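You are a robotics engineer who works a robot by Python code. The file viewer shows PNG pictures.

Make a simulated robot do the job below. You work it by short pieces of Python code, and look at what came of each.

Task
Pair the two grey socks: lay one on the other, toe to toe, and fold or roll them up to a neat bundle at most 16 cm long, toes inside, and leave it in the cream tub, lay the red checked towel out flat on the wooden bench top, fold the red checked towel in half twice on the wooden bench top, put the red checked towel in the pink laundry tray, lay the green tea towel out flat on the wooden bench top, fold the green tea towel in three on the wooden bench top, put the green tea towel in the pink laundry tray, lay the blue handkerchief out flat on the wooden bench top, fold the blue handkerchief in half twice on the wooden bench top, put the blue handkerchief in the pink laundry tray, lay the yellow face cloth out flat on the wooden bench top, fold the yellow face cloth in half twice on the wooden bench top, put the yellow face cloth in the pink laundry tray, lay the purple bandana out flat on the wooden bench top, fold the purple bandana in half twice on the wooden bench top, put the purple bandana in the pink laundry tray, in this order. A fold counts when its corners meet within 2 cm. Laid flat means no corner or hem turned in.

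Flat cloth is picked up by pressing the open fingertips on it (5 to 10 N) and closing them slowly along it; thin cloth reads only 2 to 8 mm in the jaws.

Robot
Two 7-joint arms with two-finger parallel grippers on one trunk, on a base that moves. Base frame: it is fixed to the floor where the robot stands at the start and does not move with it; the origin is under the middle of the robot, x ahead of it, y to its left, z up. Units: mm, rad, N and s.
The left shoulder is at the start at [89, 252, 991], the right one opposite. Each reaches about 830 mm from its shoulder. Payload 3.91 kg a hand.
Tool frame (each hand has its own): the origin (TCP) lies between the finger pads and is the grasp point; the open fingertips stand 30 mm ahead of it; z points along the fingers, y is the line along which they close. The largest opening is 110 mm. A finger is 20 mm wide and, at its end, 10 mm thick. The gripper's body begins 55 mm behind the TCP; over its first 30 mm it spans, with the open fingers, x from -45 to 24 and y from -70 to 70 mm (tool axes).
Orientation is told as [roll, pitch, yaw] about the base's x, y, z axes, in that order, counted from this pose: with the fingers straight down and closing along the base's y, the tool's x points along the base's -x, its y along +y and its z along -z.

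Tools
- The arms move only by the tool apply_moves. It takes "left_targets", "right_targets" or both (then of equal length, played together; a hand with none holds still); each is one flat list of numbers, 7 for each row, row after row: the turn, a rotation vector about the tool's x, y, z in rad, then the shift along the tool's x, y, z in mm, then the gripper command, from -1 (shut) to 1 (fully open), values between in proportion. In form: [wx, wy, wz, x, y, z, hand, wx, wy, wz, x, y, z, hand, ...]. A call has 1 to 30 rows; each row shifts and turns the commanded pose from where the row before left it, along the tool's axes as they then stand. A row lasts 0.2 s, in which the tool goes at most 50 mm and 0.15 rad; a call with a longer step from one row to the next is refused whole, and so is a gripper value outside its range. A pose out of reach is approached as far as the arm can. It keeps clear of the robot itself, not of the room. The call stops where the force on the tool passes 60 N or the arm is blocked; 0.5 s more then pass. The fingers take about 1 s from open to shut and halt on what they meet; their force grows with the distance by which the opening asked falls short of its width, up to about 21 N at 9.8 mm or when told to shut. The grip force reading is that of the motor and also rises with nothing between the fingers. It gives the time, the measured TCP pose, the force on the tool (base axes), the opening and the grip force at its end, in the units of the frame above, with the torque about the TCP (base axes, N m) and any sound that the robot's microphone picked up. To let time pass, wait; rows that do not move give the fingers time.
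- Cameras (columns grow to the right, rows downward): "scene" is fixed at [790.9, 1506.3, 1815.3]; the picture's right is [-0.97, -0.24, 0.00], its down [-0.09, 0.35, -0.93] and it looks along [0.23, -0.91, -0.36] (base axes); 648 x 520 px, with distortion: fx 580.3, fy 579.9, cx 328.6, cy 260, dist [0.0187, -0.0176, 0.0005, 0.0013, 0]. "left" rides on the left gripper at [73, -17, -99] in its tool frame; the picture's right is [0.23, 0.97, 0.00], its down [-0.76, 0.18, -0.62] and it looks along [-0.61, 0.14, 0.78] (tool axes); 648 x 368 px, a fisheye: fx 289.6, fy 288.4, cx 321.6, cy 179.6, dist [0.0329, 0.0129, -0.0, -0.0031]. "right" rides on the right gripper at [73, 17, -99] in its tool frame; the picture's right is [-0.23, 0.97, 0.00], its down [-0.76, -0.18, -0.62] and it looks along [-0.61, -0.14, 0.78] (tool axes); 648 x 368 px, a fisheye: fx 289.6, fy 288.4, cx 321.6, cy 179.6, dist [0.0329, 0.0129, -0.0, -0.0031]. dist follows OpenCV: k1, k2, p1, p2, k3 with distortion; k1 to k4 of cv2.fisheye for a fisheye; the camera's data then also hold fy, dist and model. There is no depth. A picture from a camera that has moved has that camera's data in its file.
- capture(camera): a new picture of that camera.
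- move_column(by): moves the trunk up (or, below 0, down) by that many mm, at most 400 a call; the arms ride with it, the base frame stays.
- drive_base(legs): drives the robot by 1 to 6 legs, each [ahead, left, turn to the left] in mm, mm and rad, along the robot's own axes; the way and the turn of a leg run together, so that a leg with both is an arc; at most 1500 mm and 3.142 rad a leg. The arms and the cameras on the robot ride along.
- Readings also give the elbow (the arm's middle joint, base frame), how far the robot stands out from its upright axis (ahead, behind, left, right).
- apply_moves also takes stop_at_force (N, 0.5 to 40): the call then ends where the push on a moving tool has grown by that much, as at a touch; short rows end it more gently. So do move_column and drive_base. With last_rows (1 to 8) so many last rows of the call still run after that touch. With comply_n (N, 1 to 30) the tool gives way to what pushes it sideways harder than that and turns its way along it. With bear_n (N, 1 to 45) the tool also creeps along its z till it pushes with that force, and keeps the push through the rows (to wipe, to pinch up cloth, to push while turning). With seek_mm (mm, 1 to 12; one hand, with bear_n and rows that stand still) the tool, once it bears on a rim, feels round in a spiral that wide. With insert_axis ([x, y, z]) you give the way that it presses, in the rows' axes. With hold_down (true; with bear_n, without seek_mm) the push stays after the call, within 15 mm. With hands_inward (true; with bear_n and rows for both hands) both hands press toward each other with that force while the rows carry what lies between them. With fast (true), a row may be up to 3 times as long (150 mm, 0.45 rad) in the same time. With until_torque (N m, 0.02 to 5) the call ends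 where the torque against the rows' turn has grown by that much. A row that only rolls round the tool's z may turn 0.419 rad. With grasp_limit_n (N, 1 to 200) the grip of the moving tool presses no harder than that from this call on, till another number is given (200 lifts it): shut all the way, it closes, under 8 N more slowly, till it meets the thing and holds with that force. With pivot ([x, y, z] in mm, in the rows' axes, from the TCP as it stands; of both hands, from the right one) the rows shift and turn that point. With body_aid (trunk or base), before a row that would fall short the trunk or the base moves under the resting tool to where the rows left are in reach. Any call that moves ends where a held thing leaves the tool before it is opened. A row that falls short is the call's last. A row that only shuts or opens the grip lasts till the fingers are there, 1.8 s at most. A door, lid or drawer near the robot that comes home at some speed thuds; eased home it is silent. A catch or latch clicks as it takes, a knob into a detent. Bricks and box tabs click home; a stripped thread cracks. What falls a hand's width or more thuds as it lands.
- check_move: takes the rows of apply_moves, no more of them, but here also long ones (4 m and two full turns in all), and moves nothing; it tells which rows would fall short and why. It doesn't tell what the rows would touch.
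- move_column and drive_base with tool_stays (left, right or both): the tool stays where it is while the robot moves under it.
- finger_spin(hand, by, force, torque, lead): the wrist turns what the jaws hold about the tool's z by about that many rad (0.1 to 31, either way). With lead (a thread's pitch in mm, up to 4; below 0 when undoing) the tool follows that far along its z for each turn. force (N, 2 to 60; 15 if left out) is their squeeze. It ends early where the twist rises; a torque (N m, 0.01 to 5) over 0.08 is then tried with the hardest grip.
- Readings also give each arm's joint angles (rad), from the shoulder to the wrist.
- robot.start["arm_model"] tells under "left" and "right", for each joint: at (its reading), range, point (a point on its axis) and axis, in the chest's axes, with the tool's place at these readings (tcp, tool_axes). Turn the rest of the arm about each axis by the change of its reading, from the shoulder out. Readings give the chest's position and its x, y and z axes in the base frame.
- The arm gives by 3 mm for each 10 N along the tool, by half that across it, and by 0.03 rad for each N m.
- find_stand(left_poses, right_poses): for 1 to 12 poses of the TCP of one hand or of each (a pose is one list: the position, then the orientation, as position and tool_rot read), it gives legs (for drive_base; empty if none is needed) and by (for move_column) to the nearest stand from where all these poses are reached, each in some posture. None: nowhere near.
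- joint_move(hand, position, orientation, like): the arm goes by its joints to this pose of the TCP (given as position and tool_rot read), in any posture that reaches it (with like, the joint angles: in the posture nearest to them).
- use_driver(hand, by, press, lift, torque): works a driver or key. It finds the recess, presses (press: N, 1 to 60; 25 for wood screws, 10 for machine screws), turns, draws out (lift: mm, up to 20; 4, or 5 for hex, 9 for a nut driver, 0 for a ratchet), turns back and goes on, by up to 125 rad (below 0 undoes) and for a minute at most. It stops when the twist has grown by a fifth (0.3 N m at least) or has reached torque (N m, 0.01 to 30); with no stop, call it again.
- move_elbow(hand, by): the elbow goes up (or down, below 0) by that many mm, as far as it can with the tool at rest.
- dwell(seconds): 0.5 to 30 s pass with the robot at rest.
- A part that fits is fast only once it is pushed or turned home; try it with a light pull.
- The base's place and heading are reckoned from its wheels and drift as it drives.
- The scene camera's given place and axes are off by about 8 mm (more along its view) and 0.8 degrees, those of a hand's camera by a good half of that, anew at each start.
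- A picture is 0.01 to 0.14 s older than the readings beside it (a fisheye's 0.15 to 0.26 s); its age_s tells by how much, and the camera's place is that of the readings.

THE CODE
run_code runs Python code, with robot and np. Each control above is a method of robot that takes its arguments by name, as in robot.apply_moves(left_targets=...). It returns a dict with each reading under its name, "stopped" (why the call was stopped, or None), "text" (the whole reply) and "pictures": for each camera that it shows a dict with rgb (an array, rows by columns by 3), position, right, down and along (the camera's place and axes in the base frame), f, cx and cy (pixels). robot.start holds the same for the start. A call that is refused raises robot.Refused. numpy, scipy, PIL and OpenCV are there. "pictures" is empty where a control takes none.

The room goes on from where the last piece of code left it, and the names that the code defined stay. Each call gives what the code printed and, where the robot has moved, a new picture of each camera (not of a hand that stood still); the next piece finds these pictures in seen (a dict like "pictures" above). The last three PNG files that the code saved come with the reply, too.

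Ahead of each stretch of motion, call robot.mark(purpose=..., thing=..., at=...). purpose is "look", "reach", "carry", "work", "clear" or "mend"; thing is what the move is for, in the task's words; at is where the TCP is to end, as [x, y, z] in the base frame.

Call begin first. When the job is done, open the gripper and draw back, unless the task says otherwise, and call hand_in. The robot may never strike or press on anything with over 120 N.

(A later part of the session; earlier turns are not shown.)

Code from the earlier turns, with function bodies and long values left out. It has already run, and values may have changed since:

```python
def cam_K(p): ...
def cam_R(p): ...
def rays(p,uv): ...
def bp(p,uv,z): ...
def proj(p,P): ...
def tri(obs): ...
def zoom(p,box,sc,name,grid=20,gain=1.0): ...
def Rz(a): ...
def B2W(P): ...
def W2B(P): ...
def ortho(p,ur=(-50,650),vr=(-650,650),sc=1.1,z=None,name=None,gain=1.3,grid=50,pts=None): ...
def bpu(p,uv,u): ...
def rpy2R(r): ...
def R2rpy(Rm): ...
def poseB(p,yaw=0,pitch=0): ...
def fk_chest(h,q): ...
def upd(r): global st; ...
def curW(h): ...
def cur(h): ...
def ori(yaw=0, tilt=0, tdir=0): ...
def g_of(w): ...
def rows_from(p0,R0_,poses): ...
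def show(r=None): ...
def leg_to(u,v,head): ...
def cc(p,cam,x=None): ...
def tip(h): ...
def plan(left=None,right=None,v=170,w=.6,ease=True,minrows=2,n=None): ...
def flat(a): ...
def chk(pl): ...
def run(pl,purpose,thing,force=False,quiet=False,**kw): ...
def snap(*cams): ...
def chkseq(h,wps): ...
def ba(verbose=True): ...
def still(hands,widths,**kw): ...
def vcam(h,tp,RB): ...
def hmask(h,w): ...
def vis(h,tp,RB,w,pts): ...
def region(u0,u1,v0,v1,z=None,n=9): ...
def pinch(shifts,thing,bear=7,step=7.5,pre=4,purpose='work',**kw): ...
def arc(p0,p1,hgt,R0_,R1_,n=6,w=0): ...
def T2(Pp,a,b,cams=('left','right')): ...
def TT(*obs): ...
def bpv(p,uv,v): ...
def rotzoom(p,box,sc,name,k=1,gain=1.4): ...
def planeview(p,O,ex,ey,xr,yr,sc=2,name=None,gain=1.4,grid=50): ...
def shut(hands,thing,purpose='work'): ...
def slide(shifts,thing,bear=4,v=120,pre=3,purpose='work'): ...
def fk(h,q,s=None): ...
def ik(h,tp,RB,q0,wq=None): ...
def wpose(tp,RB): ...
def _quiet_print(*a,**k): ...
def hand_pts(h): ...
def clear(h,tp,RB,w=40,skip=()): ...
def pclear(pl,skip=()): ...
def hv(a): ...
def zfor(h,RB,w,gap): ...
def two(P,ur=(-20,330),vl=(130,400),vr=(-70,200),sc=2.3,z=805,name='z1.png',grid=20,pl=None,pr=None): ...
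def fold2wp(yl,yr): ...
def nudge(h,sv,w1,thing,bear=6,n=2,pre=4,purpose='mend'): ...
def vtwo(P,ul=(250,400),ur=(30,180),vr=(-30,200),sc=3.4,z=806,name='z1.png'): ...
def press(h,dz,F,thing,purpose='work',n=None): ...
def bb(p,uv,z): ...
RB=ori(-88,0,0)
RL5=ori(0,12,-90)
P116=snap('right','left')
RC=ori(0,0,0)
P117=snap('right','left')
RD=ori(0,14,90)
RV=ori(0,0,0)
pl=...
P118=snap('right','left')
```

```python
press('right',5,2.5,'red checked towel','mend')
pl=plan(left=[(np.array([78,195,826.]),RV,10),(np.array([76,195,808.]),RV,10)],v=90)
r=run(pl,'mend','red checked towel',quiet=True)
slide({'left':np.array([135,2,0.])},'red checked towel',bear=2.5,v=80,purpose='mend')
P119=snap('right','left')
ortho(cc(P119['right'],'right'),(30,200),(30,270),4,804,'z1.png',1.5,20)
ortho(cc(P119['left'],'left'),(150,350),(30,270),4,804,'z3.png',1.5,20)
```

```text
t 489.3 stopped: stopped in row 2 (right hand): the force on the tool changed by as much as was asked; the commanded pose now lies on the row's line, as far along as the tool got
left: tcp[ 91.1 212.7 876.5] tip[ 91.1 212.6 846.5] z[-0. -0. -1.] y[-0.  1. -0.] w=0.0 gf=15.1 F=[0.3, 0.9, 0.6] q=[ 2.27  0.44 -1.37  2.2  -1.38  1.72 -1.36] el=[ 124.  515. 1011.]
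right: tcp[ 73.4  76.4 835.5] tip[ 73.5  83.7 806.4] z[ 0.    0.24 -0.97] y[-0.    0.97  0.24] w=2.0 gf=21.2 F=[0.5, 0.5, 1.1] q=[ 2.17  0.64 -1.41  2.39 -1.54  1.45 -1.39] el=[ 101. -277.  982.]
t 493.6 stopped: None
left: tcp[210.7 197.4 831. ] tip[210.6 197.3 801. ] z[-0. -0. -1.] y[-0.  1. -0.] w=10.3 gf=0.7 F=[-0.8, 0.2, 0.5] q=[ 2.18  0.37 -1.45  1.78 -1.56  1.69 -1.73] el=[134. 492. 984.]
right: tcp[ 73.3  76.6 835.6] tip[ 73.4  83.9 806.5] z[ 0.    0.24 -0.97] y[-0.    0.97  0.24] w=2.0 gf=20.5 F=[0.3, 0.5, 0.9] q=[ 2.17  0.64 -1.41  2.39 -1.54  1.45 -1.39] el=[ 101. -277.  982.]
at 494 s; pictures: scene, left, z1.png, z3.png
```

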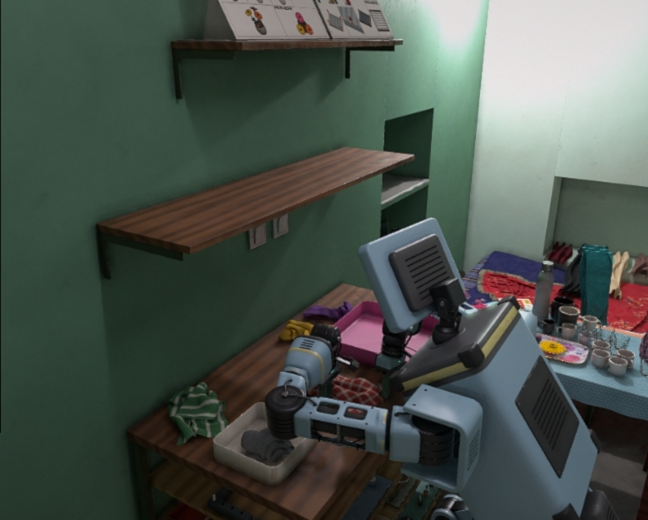

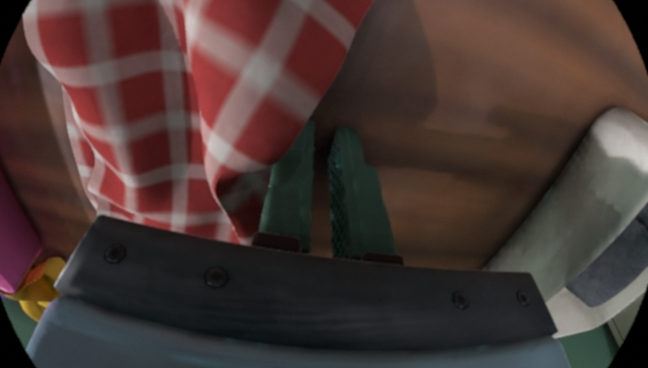

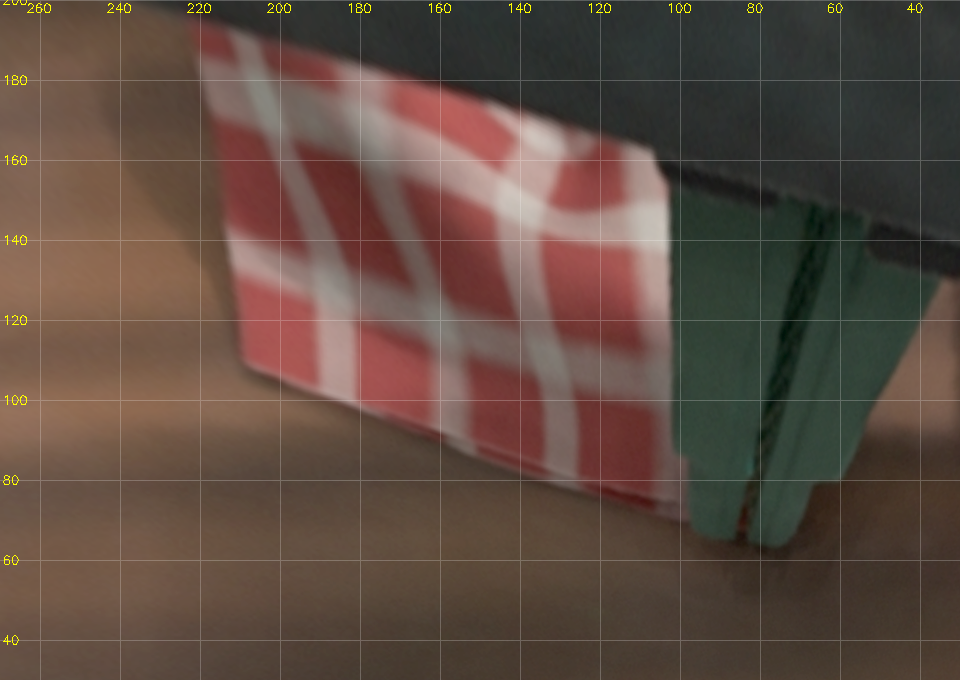

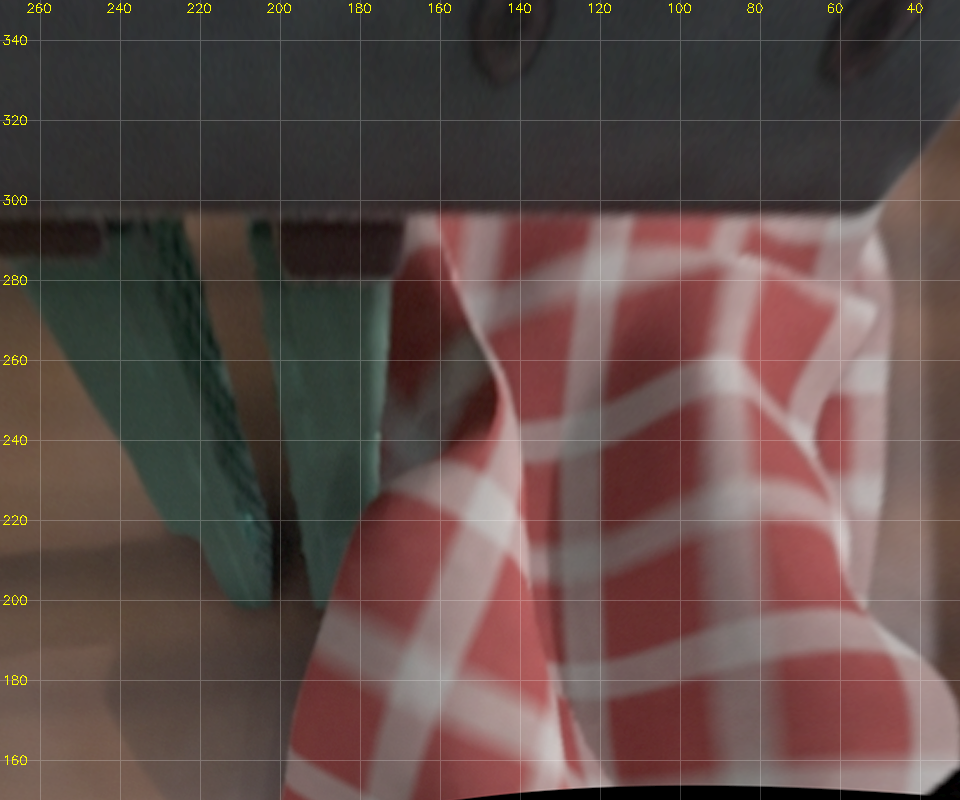

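```python
pl=plan(left=[(np.array([208,222,812.]),RV,10),(np.array([205,235,870.]),RV,20),(np.array([250,200,915.]),RV,30)],v=150)
r=run(pl,'mend','red checked towel')
P120=snap('right','left')
ortho(cc(P120['right'],'right'),(30,200),(30,270),4,804,'z1.png',1.5,20)
ortho(cc(P120['left'],'left'),(100,400),(0,280),3.2,804,'z3.png',1.5,20)
```

```text
rows 7
t 495.6 stopped: None
left: tcp[248.1 198.9 944.8] tip[248.2 199.  914.8] z[ 0.  0. -1.] y[0. 1. 0.] w=32.8 gf=0.1 F=[0.4, 0.2, -0.8] q=[ 2.43  0.31 -1.44  1.53 -1.36  1.78 -1.89] el=[ 129.  476. 1065.]
right: tcp[ 73.4  76.5 835.4] tip[ 73.5  83.8 806.3] z[ 0.    0.24 -0.97] y[-0.    0.97  0.24] w=2.0 gf=20.8 F=[-0.3, -1.5, 1.2] q=[ 2.17  0.64 -1.42  2.39 -1.54  1.44 -1.39] el=[ 100. -275.  980.]
at 496 s; pictures: scene, left, z1.png, z3.png
```

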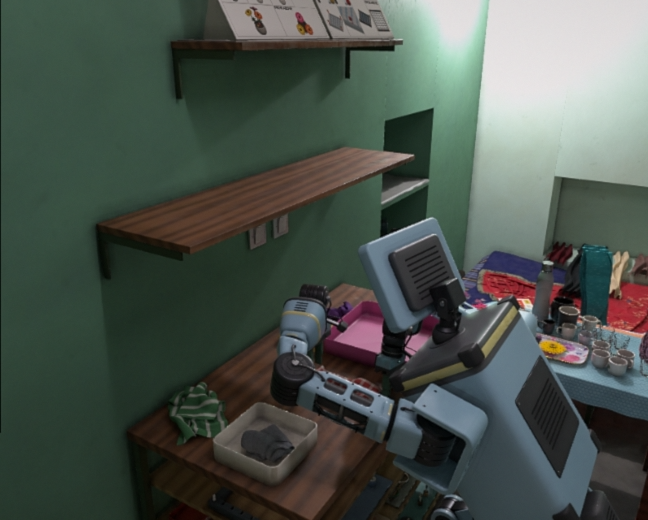

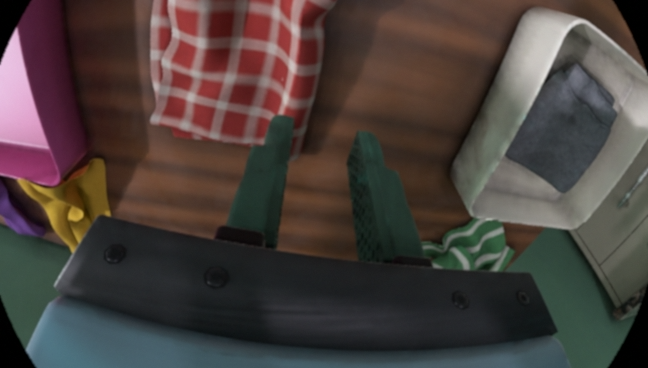

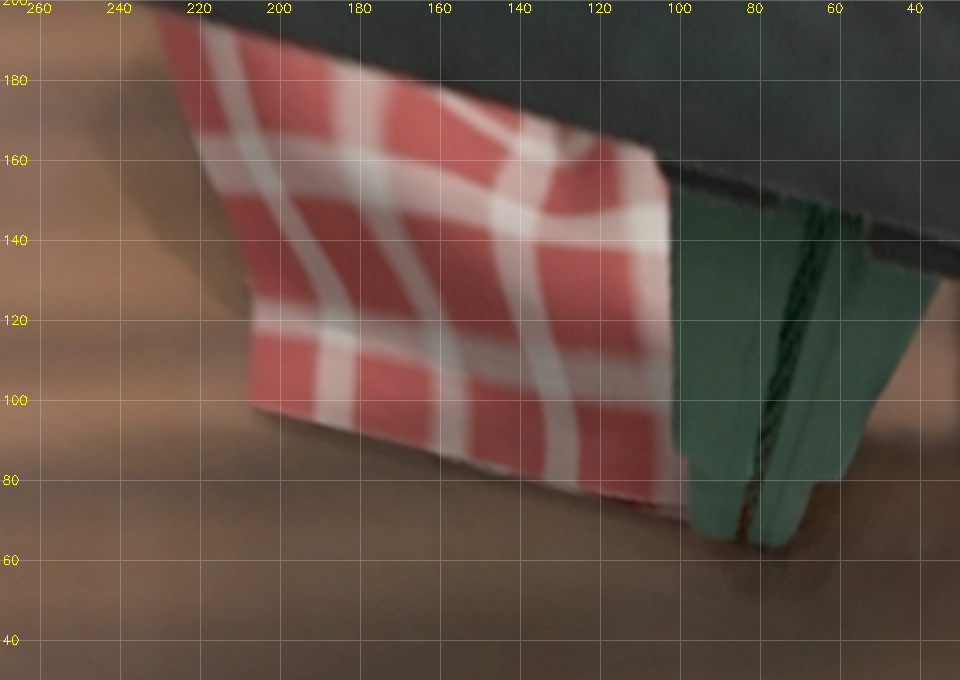

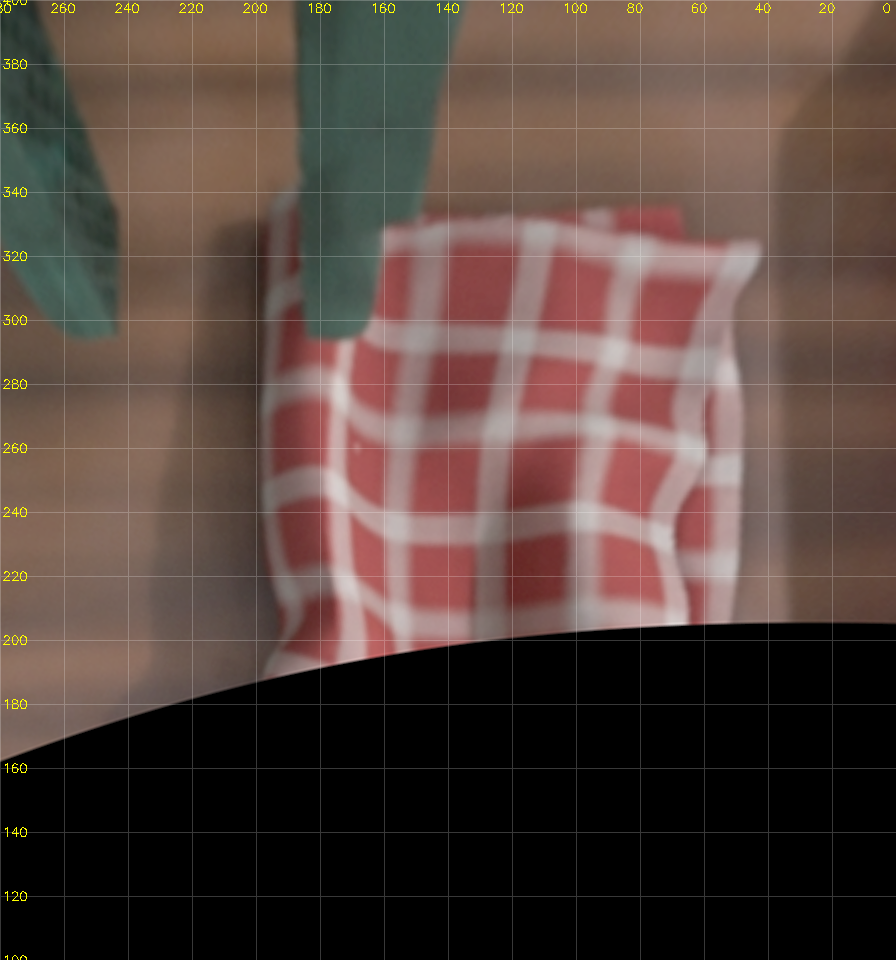

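```python
pl=plan(right=[(np.array([73.5,76,808.]),RD,16)],n=2)
r=run(pl,'mend','red checked towel',quiet=True)
RL5=ori(0,10,-90)
pl=plan(right=[(np.array([73,70,845.]),ori(0,8,90),30),(np.array([100,88,868.]),ori(-10,0,0),54)],left=[(np.array([290,140,900.]),ori(0,6,-90),40),(np.array([315,76,868.]),RL5,54)],v=140)
r=run(pl,'reach','red checked towel')
P121=snap('right','left')
ortho(cc(P121['right'],'right'),(30,230),(20,260),4,804,'z1.png',1.5,20)
zoom(P121['right'],(200,0,460,200),3.6,'z2.png',gain=1.5)
ortho(cc(P121['left'],'left'),(220,380),(10,250),4,804,'z3.png',1.5,20)
```

```text
rows 7
t 498.7 stopped: None
left: tcp[317.9  81.9 895.5] tip[318.   76.7 865.9] z[ 0.   -0.17 -0.99] y[ 0.    0.99 -0.17] w=54.2 gf=0.1 F=[-0.2, -0.5, -0.3] q=[ 2.32 -0.03 -1.44  1.01 -1.46  1.59 -2.09] el=[ 140.  361. 1029.]
right: tcp[100.6  88.9 897.3] tip[100.5  88.7 867.3] z[-0.   -0.01 -1.  ] y[ 0.18  0.98 -0.01] w=53.8 gf=0.2 F=[1.1, 0.0, 0.6] q=[ 2.37  0.43 -1.4   2.14 -1.31  1.69 -1.23] el=[ 121. -217. 1046.]
at 499 s; pictures: scene, right, left, z1.png, z2.png, z3.png
```

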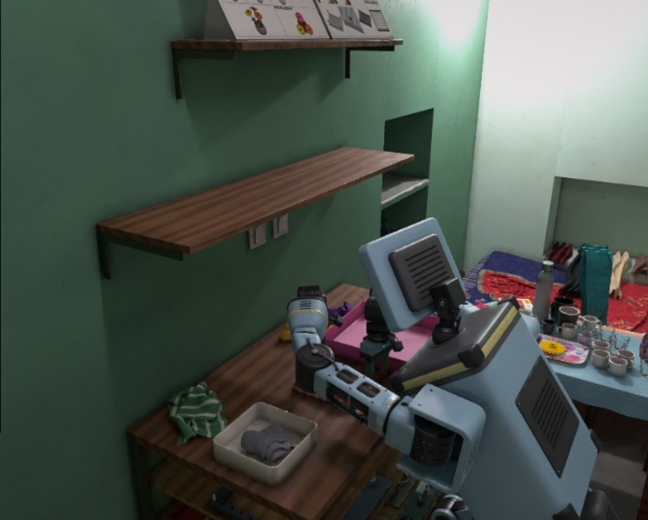

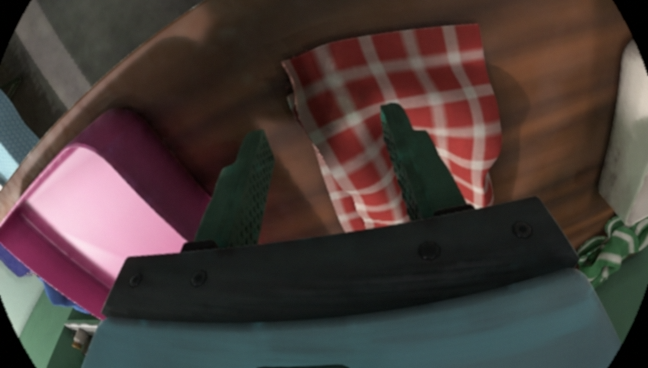

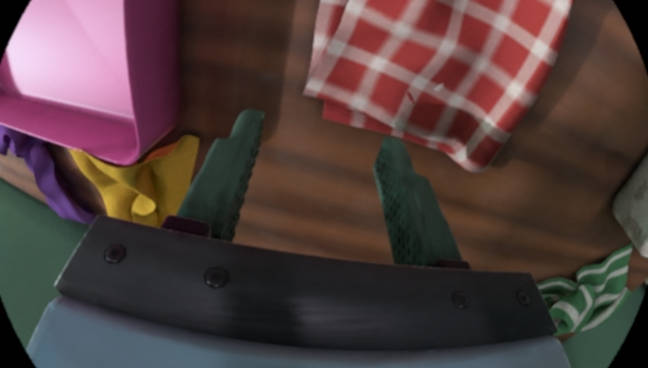

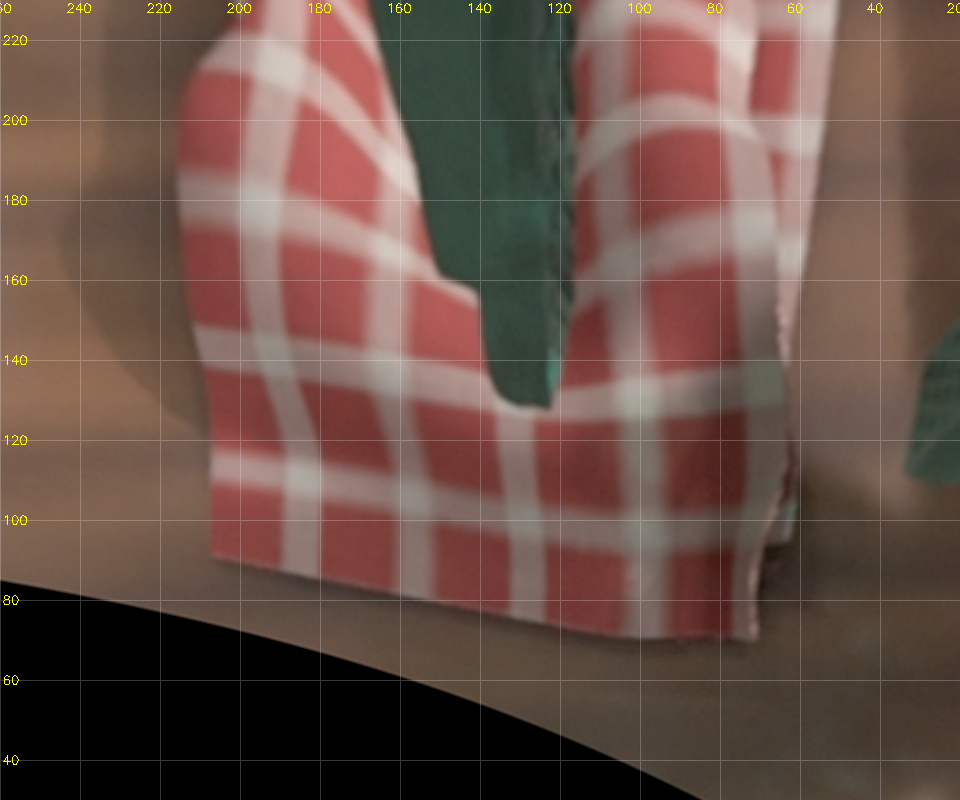

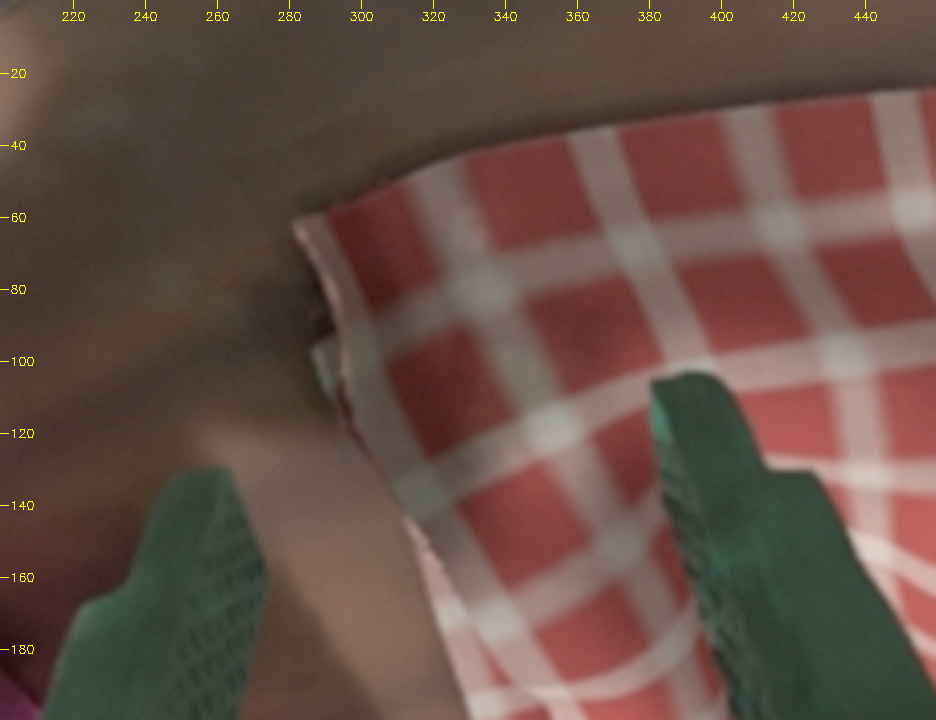

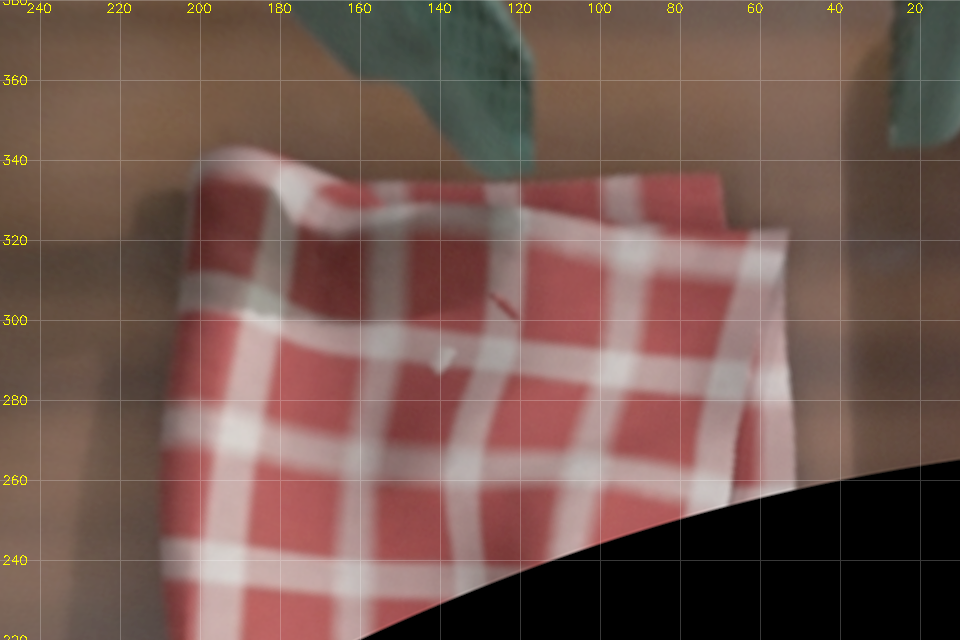

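```python
for R_,nm in ((ori(0,3,90),'3 out low'),(ori(0,0,0),'vert'),(ori(0,3,-90),'3 in low')):
    pl=plan(left=[(np.array([312,76,808.]),R_,54),(np.array([312,93,808.]),R_,54),(np.array([312,120,804.]),R_,0)])
    print(nm,chk(pl)[:400])
```

```text
3 out low every row is in reach
vert every row is in reach
3 in low every row is in reach
at 499 s; pictures: scene
```

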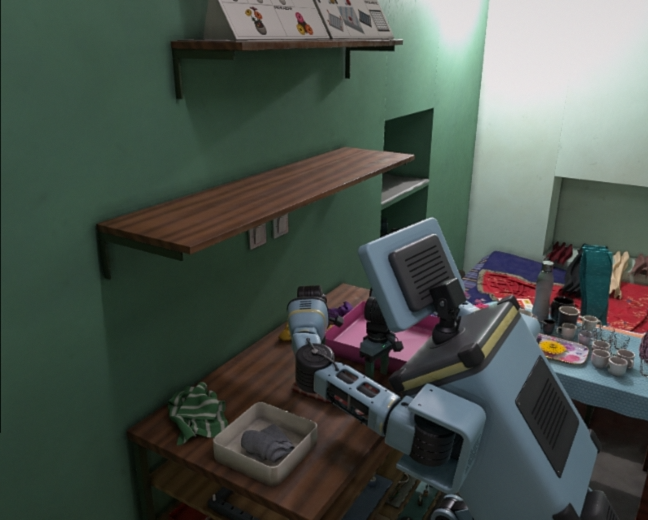

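```python
RL6=ori(0,3,90)
pl=plan(left=[(np.array([312,74,830.]),RL6,54),(np.array([312,75,810.]),RL6,54),(np.array([313,92,809.]),RL6,54)],v=80)
r=run(pl,'reach','red checked towel')
P122=snap('right','left')
ortho(cc(P122['left'],'left'),(240,380),(10,250),4,804,'z3.png',1.5,20)
```

```text
rows 7
t 500.3 stopped: None
left: tcp[311.   89.5 839.5] tip[311.   91.  809.5] z[-0.    0.05 -1.  ] y[-0.01  1.    0.05] w=54.2 gf=0.1 F=[-0.8, -0.5, -0.4] q=[ 2.29 -0.11 -1.57  0.96 -1.52  1.66 -2.07] el=[ 140.  334. 1014.]
right: tcp[100.5  89.1 897.3] tip[100.4  88.9 867.3] z[-0.   -0.01 -1.  ] y[ 0.18  0.98 -0.01] w=53.9 gf=0.1 F=[0.2, -0.9, 0.9] q=[ 2.37  0.44 -1.4   2.14 -1.31  1.69 -1.23] el=[ 121. -217. 1046.]
at 500 s; pictures: scene, left, z3.png
```

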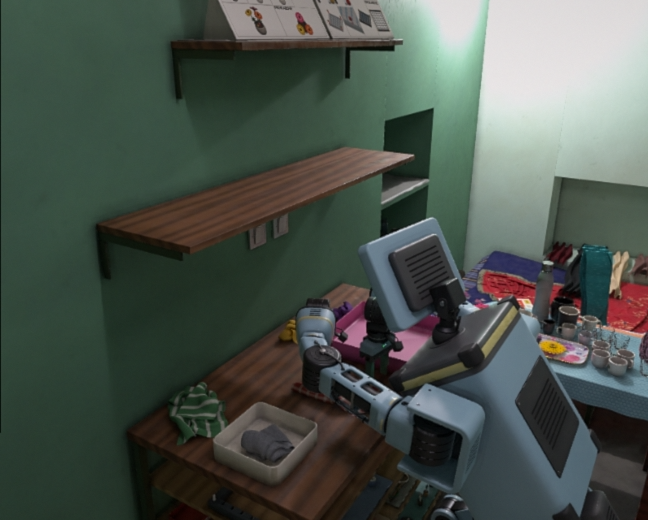

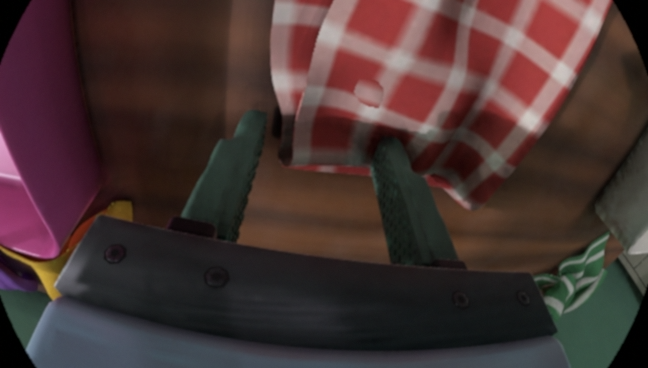

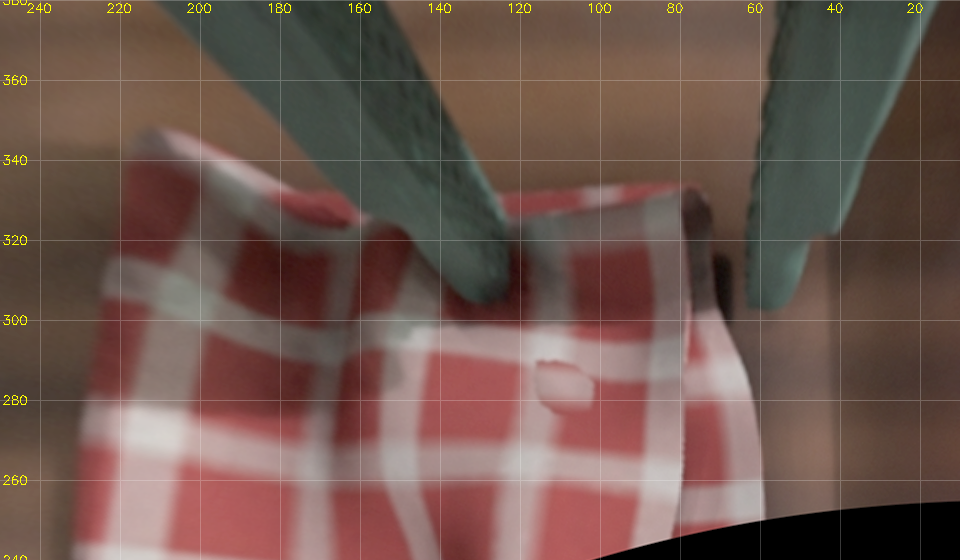

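```python
pinch({'left':np.array([0,27,1.])},'red checked towel',bear=7,pre=5,purpose='reach')
pl=plan(right=[(np.array([135,72,845.]),ori(0,0,0),0),(np.array([148,69,812.]),ori(0,0,0),0)],v=110)
r=run(pl,'mend','red checked towel')
P123=snap('right','left')
ortho(cc(P123['right'],'right'),(30,230),(20,260),4,804,'z1.png',1.5,20)
ortho(cc(P123['left'],'left'),(240,380),(10,250),4,804,'z3.png',1.5,20)
```

```text
t 503.6 stopped: None
left: tcp[309.9 116.2 833.8] tip[309.8 117.6 803.8] z[-0.    0.05 -1.  ] y[-0.    1.    0.05] w=10.3 gf=18.7 F=[-0.8, -1.3, 7.7] q=[ 2.28 -0.02 -1.57  1.07 -1.53  1.65 -2.05] el=[ 146.  363. 1012.]
right: tcp[100.5  89.4 897.6] tip[100.3  89.2 867.6] z[-0.   -0.01 -1.  ] y[ 0.18  0.98 -0.01] w=53.9 gf=0.0 F=[0.8, -0.4, -0.5] q=[ 2.37  0.43 -1.4   2.14 -1.31  1.69 -1.23] el=[ 122. -215. 1042.]
rows 6
t 505.1 stopped: None
left: tcp[309.9 116.2 833.8] tip[309.8 117.6 803.8] z[-0.    0.05 -1.  ] y[-0.    1.    0.05] w=10.3 gf=19.7 F=[-1.1, -1.9, 7.0] q=[ 2.28 -0.02 -1.57  1.07 -1.53  1.65 -2.05] el=[ 140.  366. 1009.]
right: tcp[147.4  68.4 844.6] tip[147.3  68.5 814.6] z[-0.    0.01 -1.  ] y[0. 1. 0.] w=0.0 gf=14.9 F=[0.5, 0.4, 0.1] q=[ 2.26  0.51 -1.48  2.07 -1.47  1.65 -1.57] el=[ 121. -239. 1005.]
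at 505 s; pictures: scene, right, left, z1.png, z3.png
```

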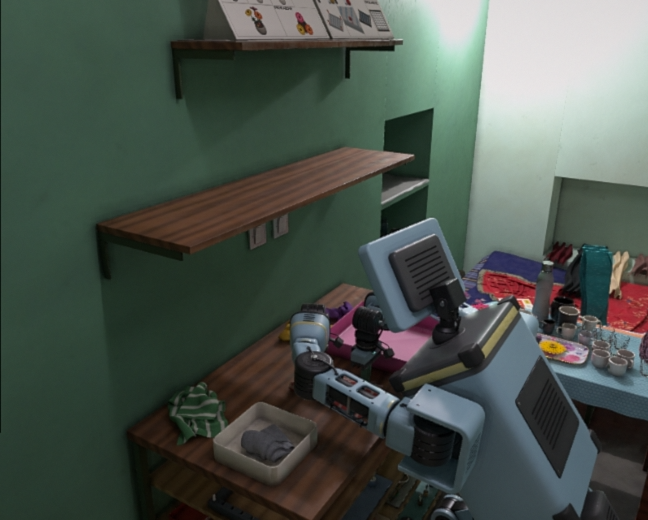

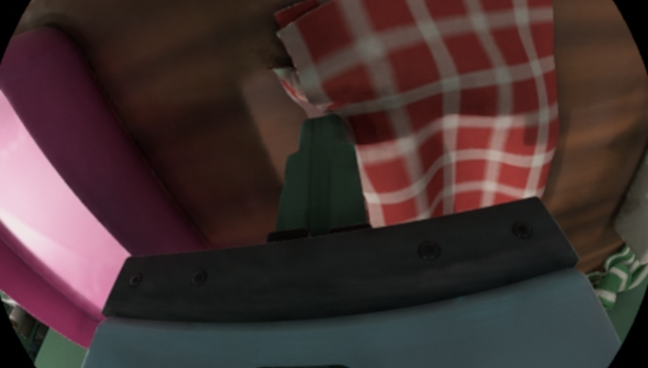

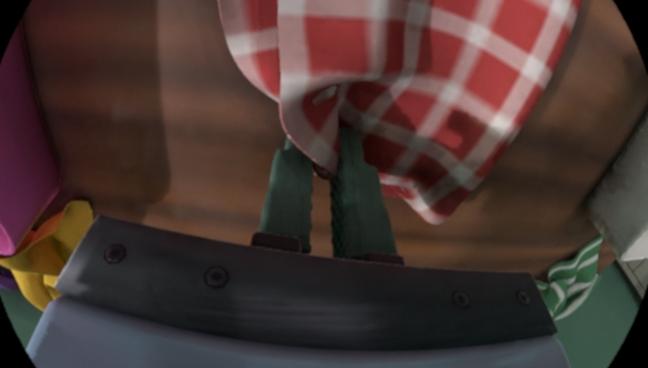

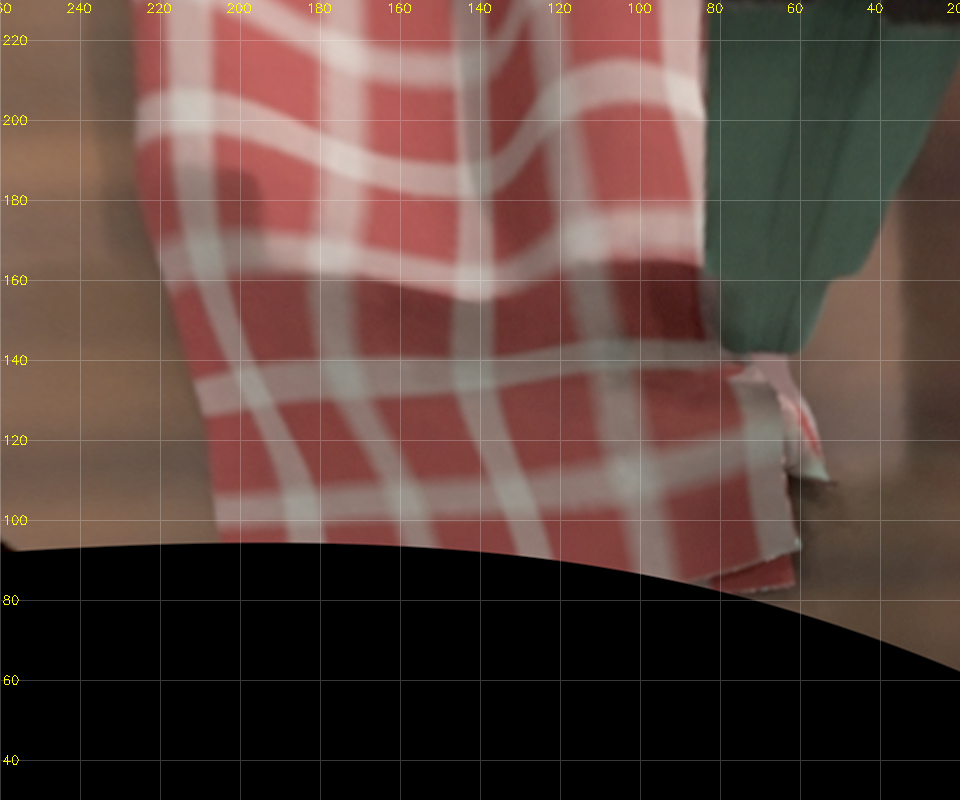

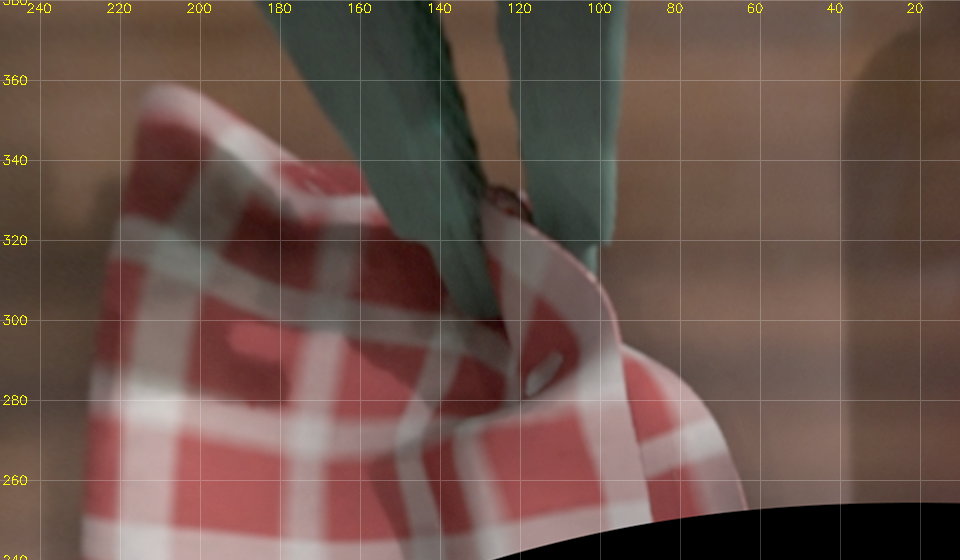

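```python
pl=plan(right=[(np.array([147,66,808.]),ori(0,0,0),0)],n=2)
r=run(pl,'mend','red checked towel',quiet=True)
slide({'right':np.array([-62,-6,0.])},'red checked towel',bear=2.5,v=60,purpose='mend')
RR6=ori(-8,3,82)
b=tip('right')
pl=plan(right=[(b+[-2,-2,25],ori(0,0,0),6),(np.array([108,80,856.]),RR6,54)],v=110)
r=run(pl,'reach','red checked towel')
P124=snap('right','left')
ortho(cc(P124['right'],'right'),(30,230),(20,260),4,804,'z1.png',1.5,20)
zoom(P124['right'],(200,0,460,200),3.6,'z2.png',gain=1.5)
```

```text
t 508.4 stopped: None
left: tcp[309.8 116.2 833.8] tip[309.7 117.6 803.8] z[-0.    0.05 -1.  ] y[-0.    1.    0.05] w=10.3 gf=19.4 F=[-0.6, -0.7, 7.6] q=[ 2.28 -0.02 -1.57  1.07 -1.53  1.65 -2.05] el=[ 140.  366. 1009.]
right: tcp[ 85.6  59.4 835.4] tip[ 85.7  59.4 805.4] z[ 0. -0. -1.] y[0. 1. 0.] w=0.0 gf=14.6 F=[-0.9, 0.1, 0.7] q=[ 2.24  0.54 -1.47  2.29 -1.47  1.64 -1.38] el=[ 116. -245. 1002.]
rows 5
t 510.0 stopped: None
left: tcp[309.9 116.2 833.7] tip[309.8 117.6 803.7] z[-0.    0.05 -1.  ] y[-0.    1.    0.05] w=10.3 gf=19.3 F=[-0.6, -0.8, 7.2] q=[ 2.28 -0.02 -1.57  1.07 -1.53  1.65 -2.05] el=[ 140.  366. 1009.]
right: tcp[106.5  78.7 886. ] tip[106.8  80.1 856. ] z[ 0.01  0.05 -1.  ] y[0.13 0.99 0.05] w=53.6 gf=0.1 F=[0.4, -0.3, 0.3] q=[ 2.31  0.5  -1.38  2.18 -1.37  1.67 -1.3 ] el=[ 118. -231. 1024.]
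at 510 s; pictures: scene, right, z1.png, z2.png
```

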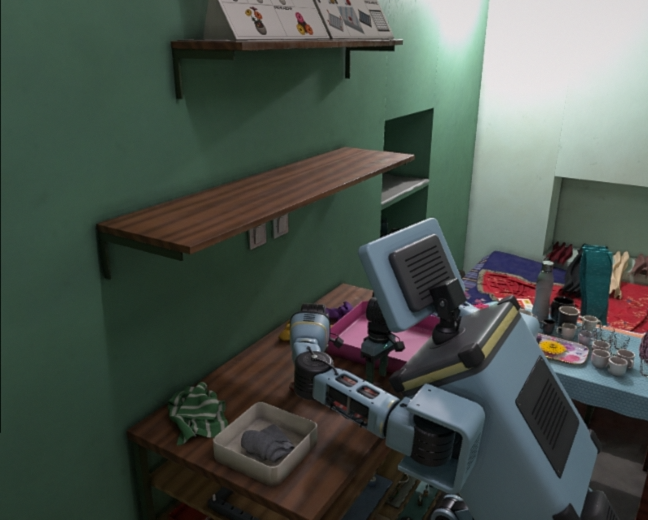

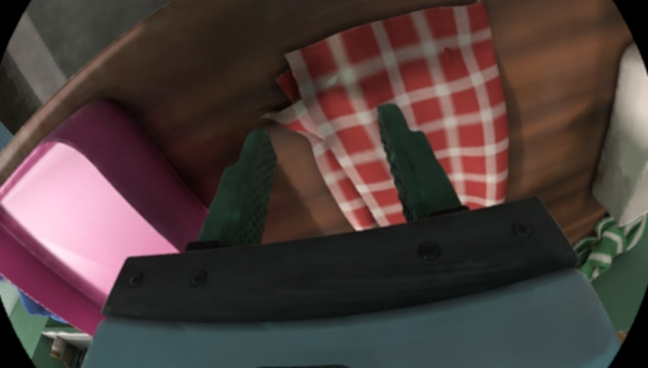

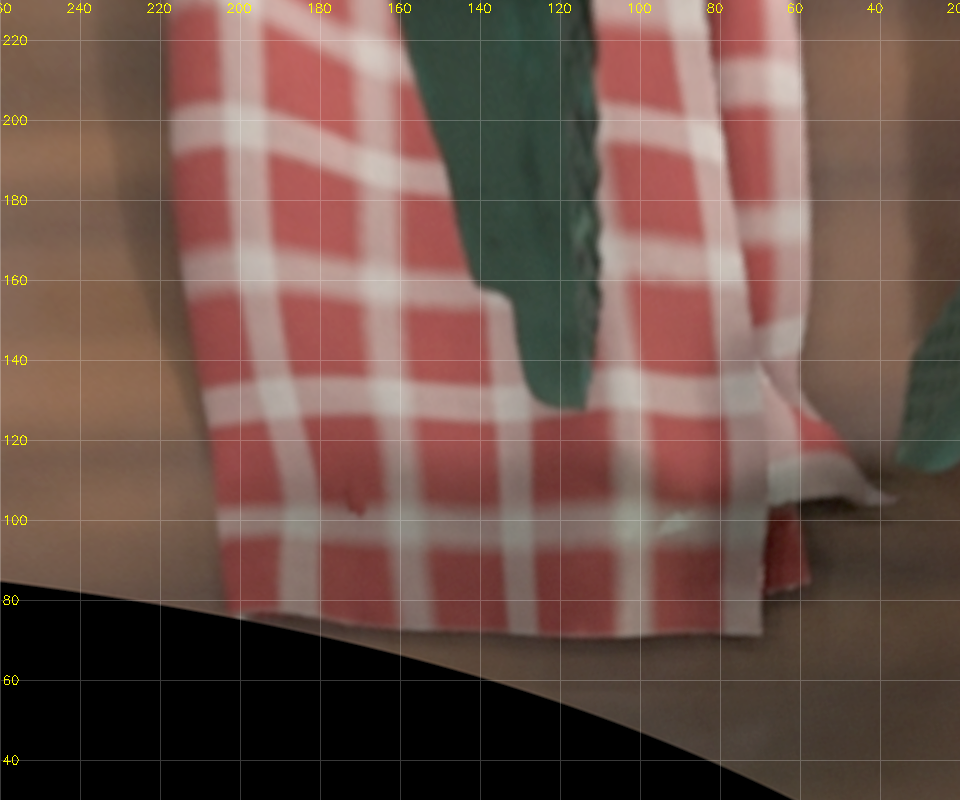

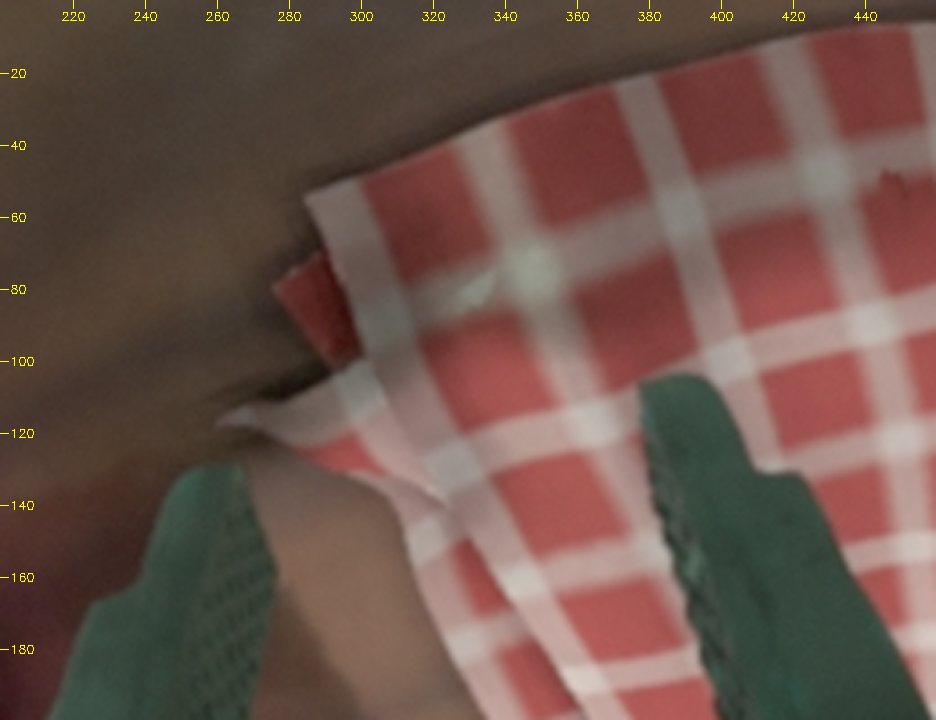

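```python
RV=ori(0,0,0)
pl=plan(right=[(np.array([108,52,835.]),RV,0),(np.array([107,45,806.]),RV,0)],v=100)
r=run(pl,'mend','red checked towel',quiet=True)
slide({'right':np.array([-34,3,0.])},'red checked towel',bear=3,v=40,pre=4,purpose='mend')
P125=snap('right')
b=tip('right')
pl=plan(right=[(b+[0,-2,25],RV,6),(np.array([104,76,852.]),RR6,54)],v=110)
r=run(pl,'reach','red checked towel')
P126=snap('right','left')
ortho(cc(P126['right'],'right'),(30,230),(20,260),4,804,'z1.png',1.5,20)
zoom(P126['right'],(200,0,460,200),3.6,'z2.png',gain=1.5)
zoom(P125['right'],(200,0,460,200),3.6,'z3.png',gain=1.5)
```

```text
t 514.2 stopped: None
left: tcp[309.8 116.2 833.8] tip[309.7 117.6 803.8] z[-0.    0.05 -1.  ] y[-0.    1.    0.05] w=10.3 gf=19.7 F=[-1.0, -1.1, 6.7] q=[ 2.28 -0.02 -1.57  1.07 -1.53  1.65 -2.05] el=[ 140.  366. 1009.]
right: tcp[ 73.   48.  830.9] tip[ 73.2  48.1 800.9] z[ 0.01  0.   -1.  ] y[0. 1. 0.] w=0.0 gf=16.2 F=[1.3, 1.0, 1.6] q=[ 2.22  0.58 -1.45  2.35 -1.48  1.65 -1.36] el=[ 110. -257.  993.]
rows 5
t 515.7 stopped: None
left: tcp[309.8 116.2 833.8] tip[309.7 117.6 803.8] z[-0.    0.05 -1.  ] y[-0.    1.    0.05] w=10.3 gf=19.2 F=[-1.5, -0.6, 7.0] q=[ 2.28 -0.02 -1.57  1.07 -1.53  1.65 -2.05] el=[ 140.  366. 1009.]
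right: tcp[103.6  74.9 882.8] tip[103.7  76.4 852.8] z[ 0.    0.05 -1.  ] y[0.14 0.99 0.05] w=53.8 gf=0.0 F=[-0.5, -0.5, -0.6] q=[ 2.29  0.52 -1.36  2.19 -1.37  1.68 -1.3 ] el=[ 117. -241. 1018.]
at 516 s; pictures: scene, right, z1.png, z2.png, z3.png
```

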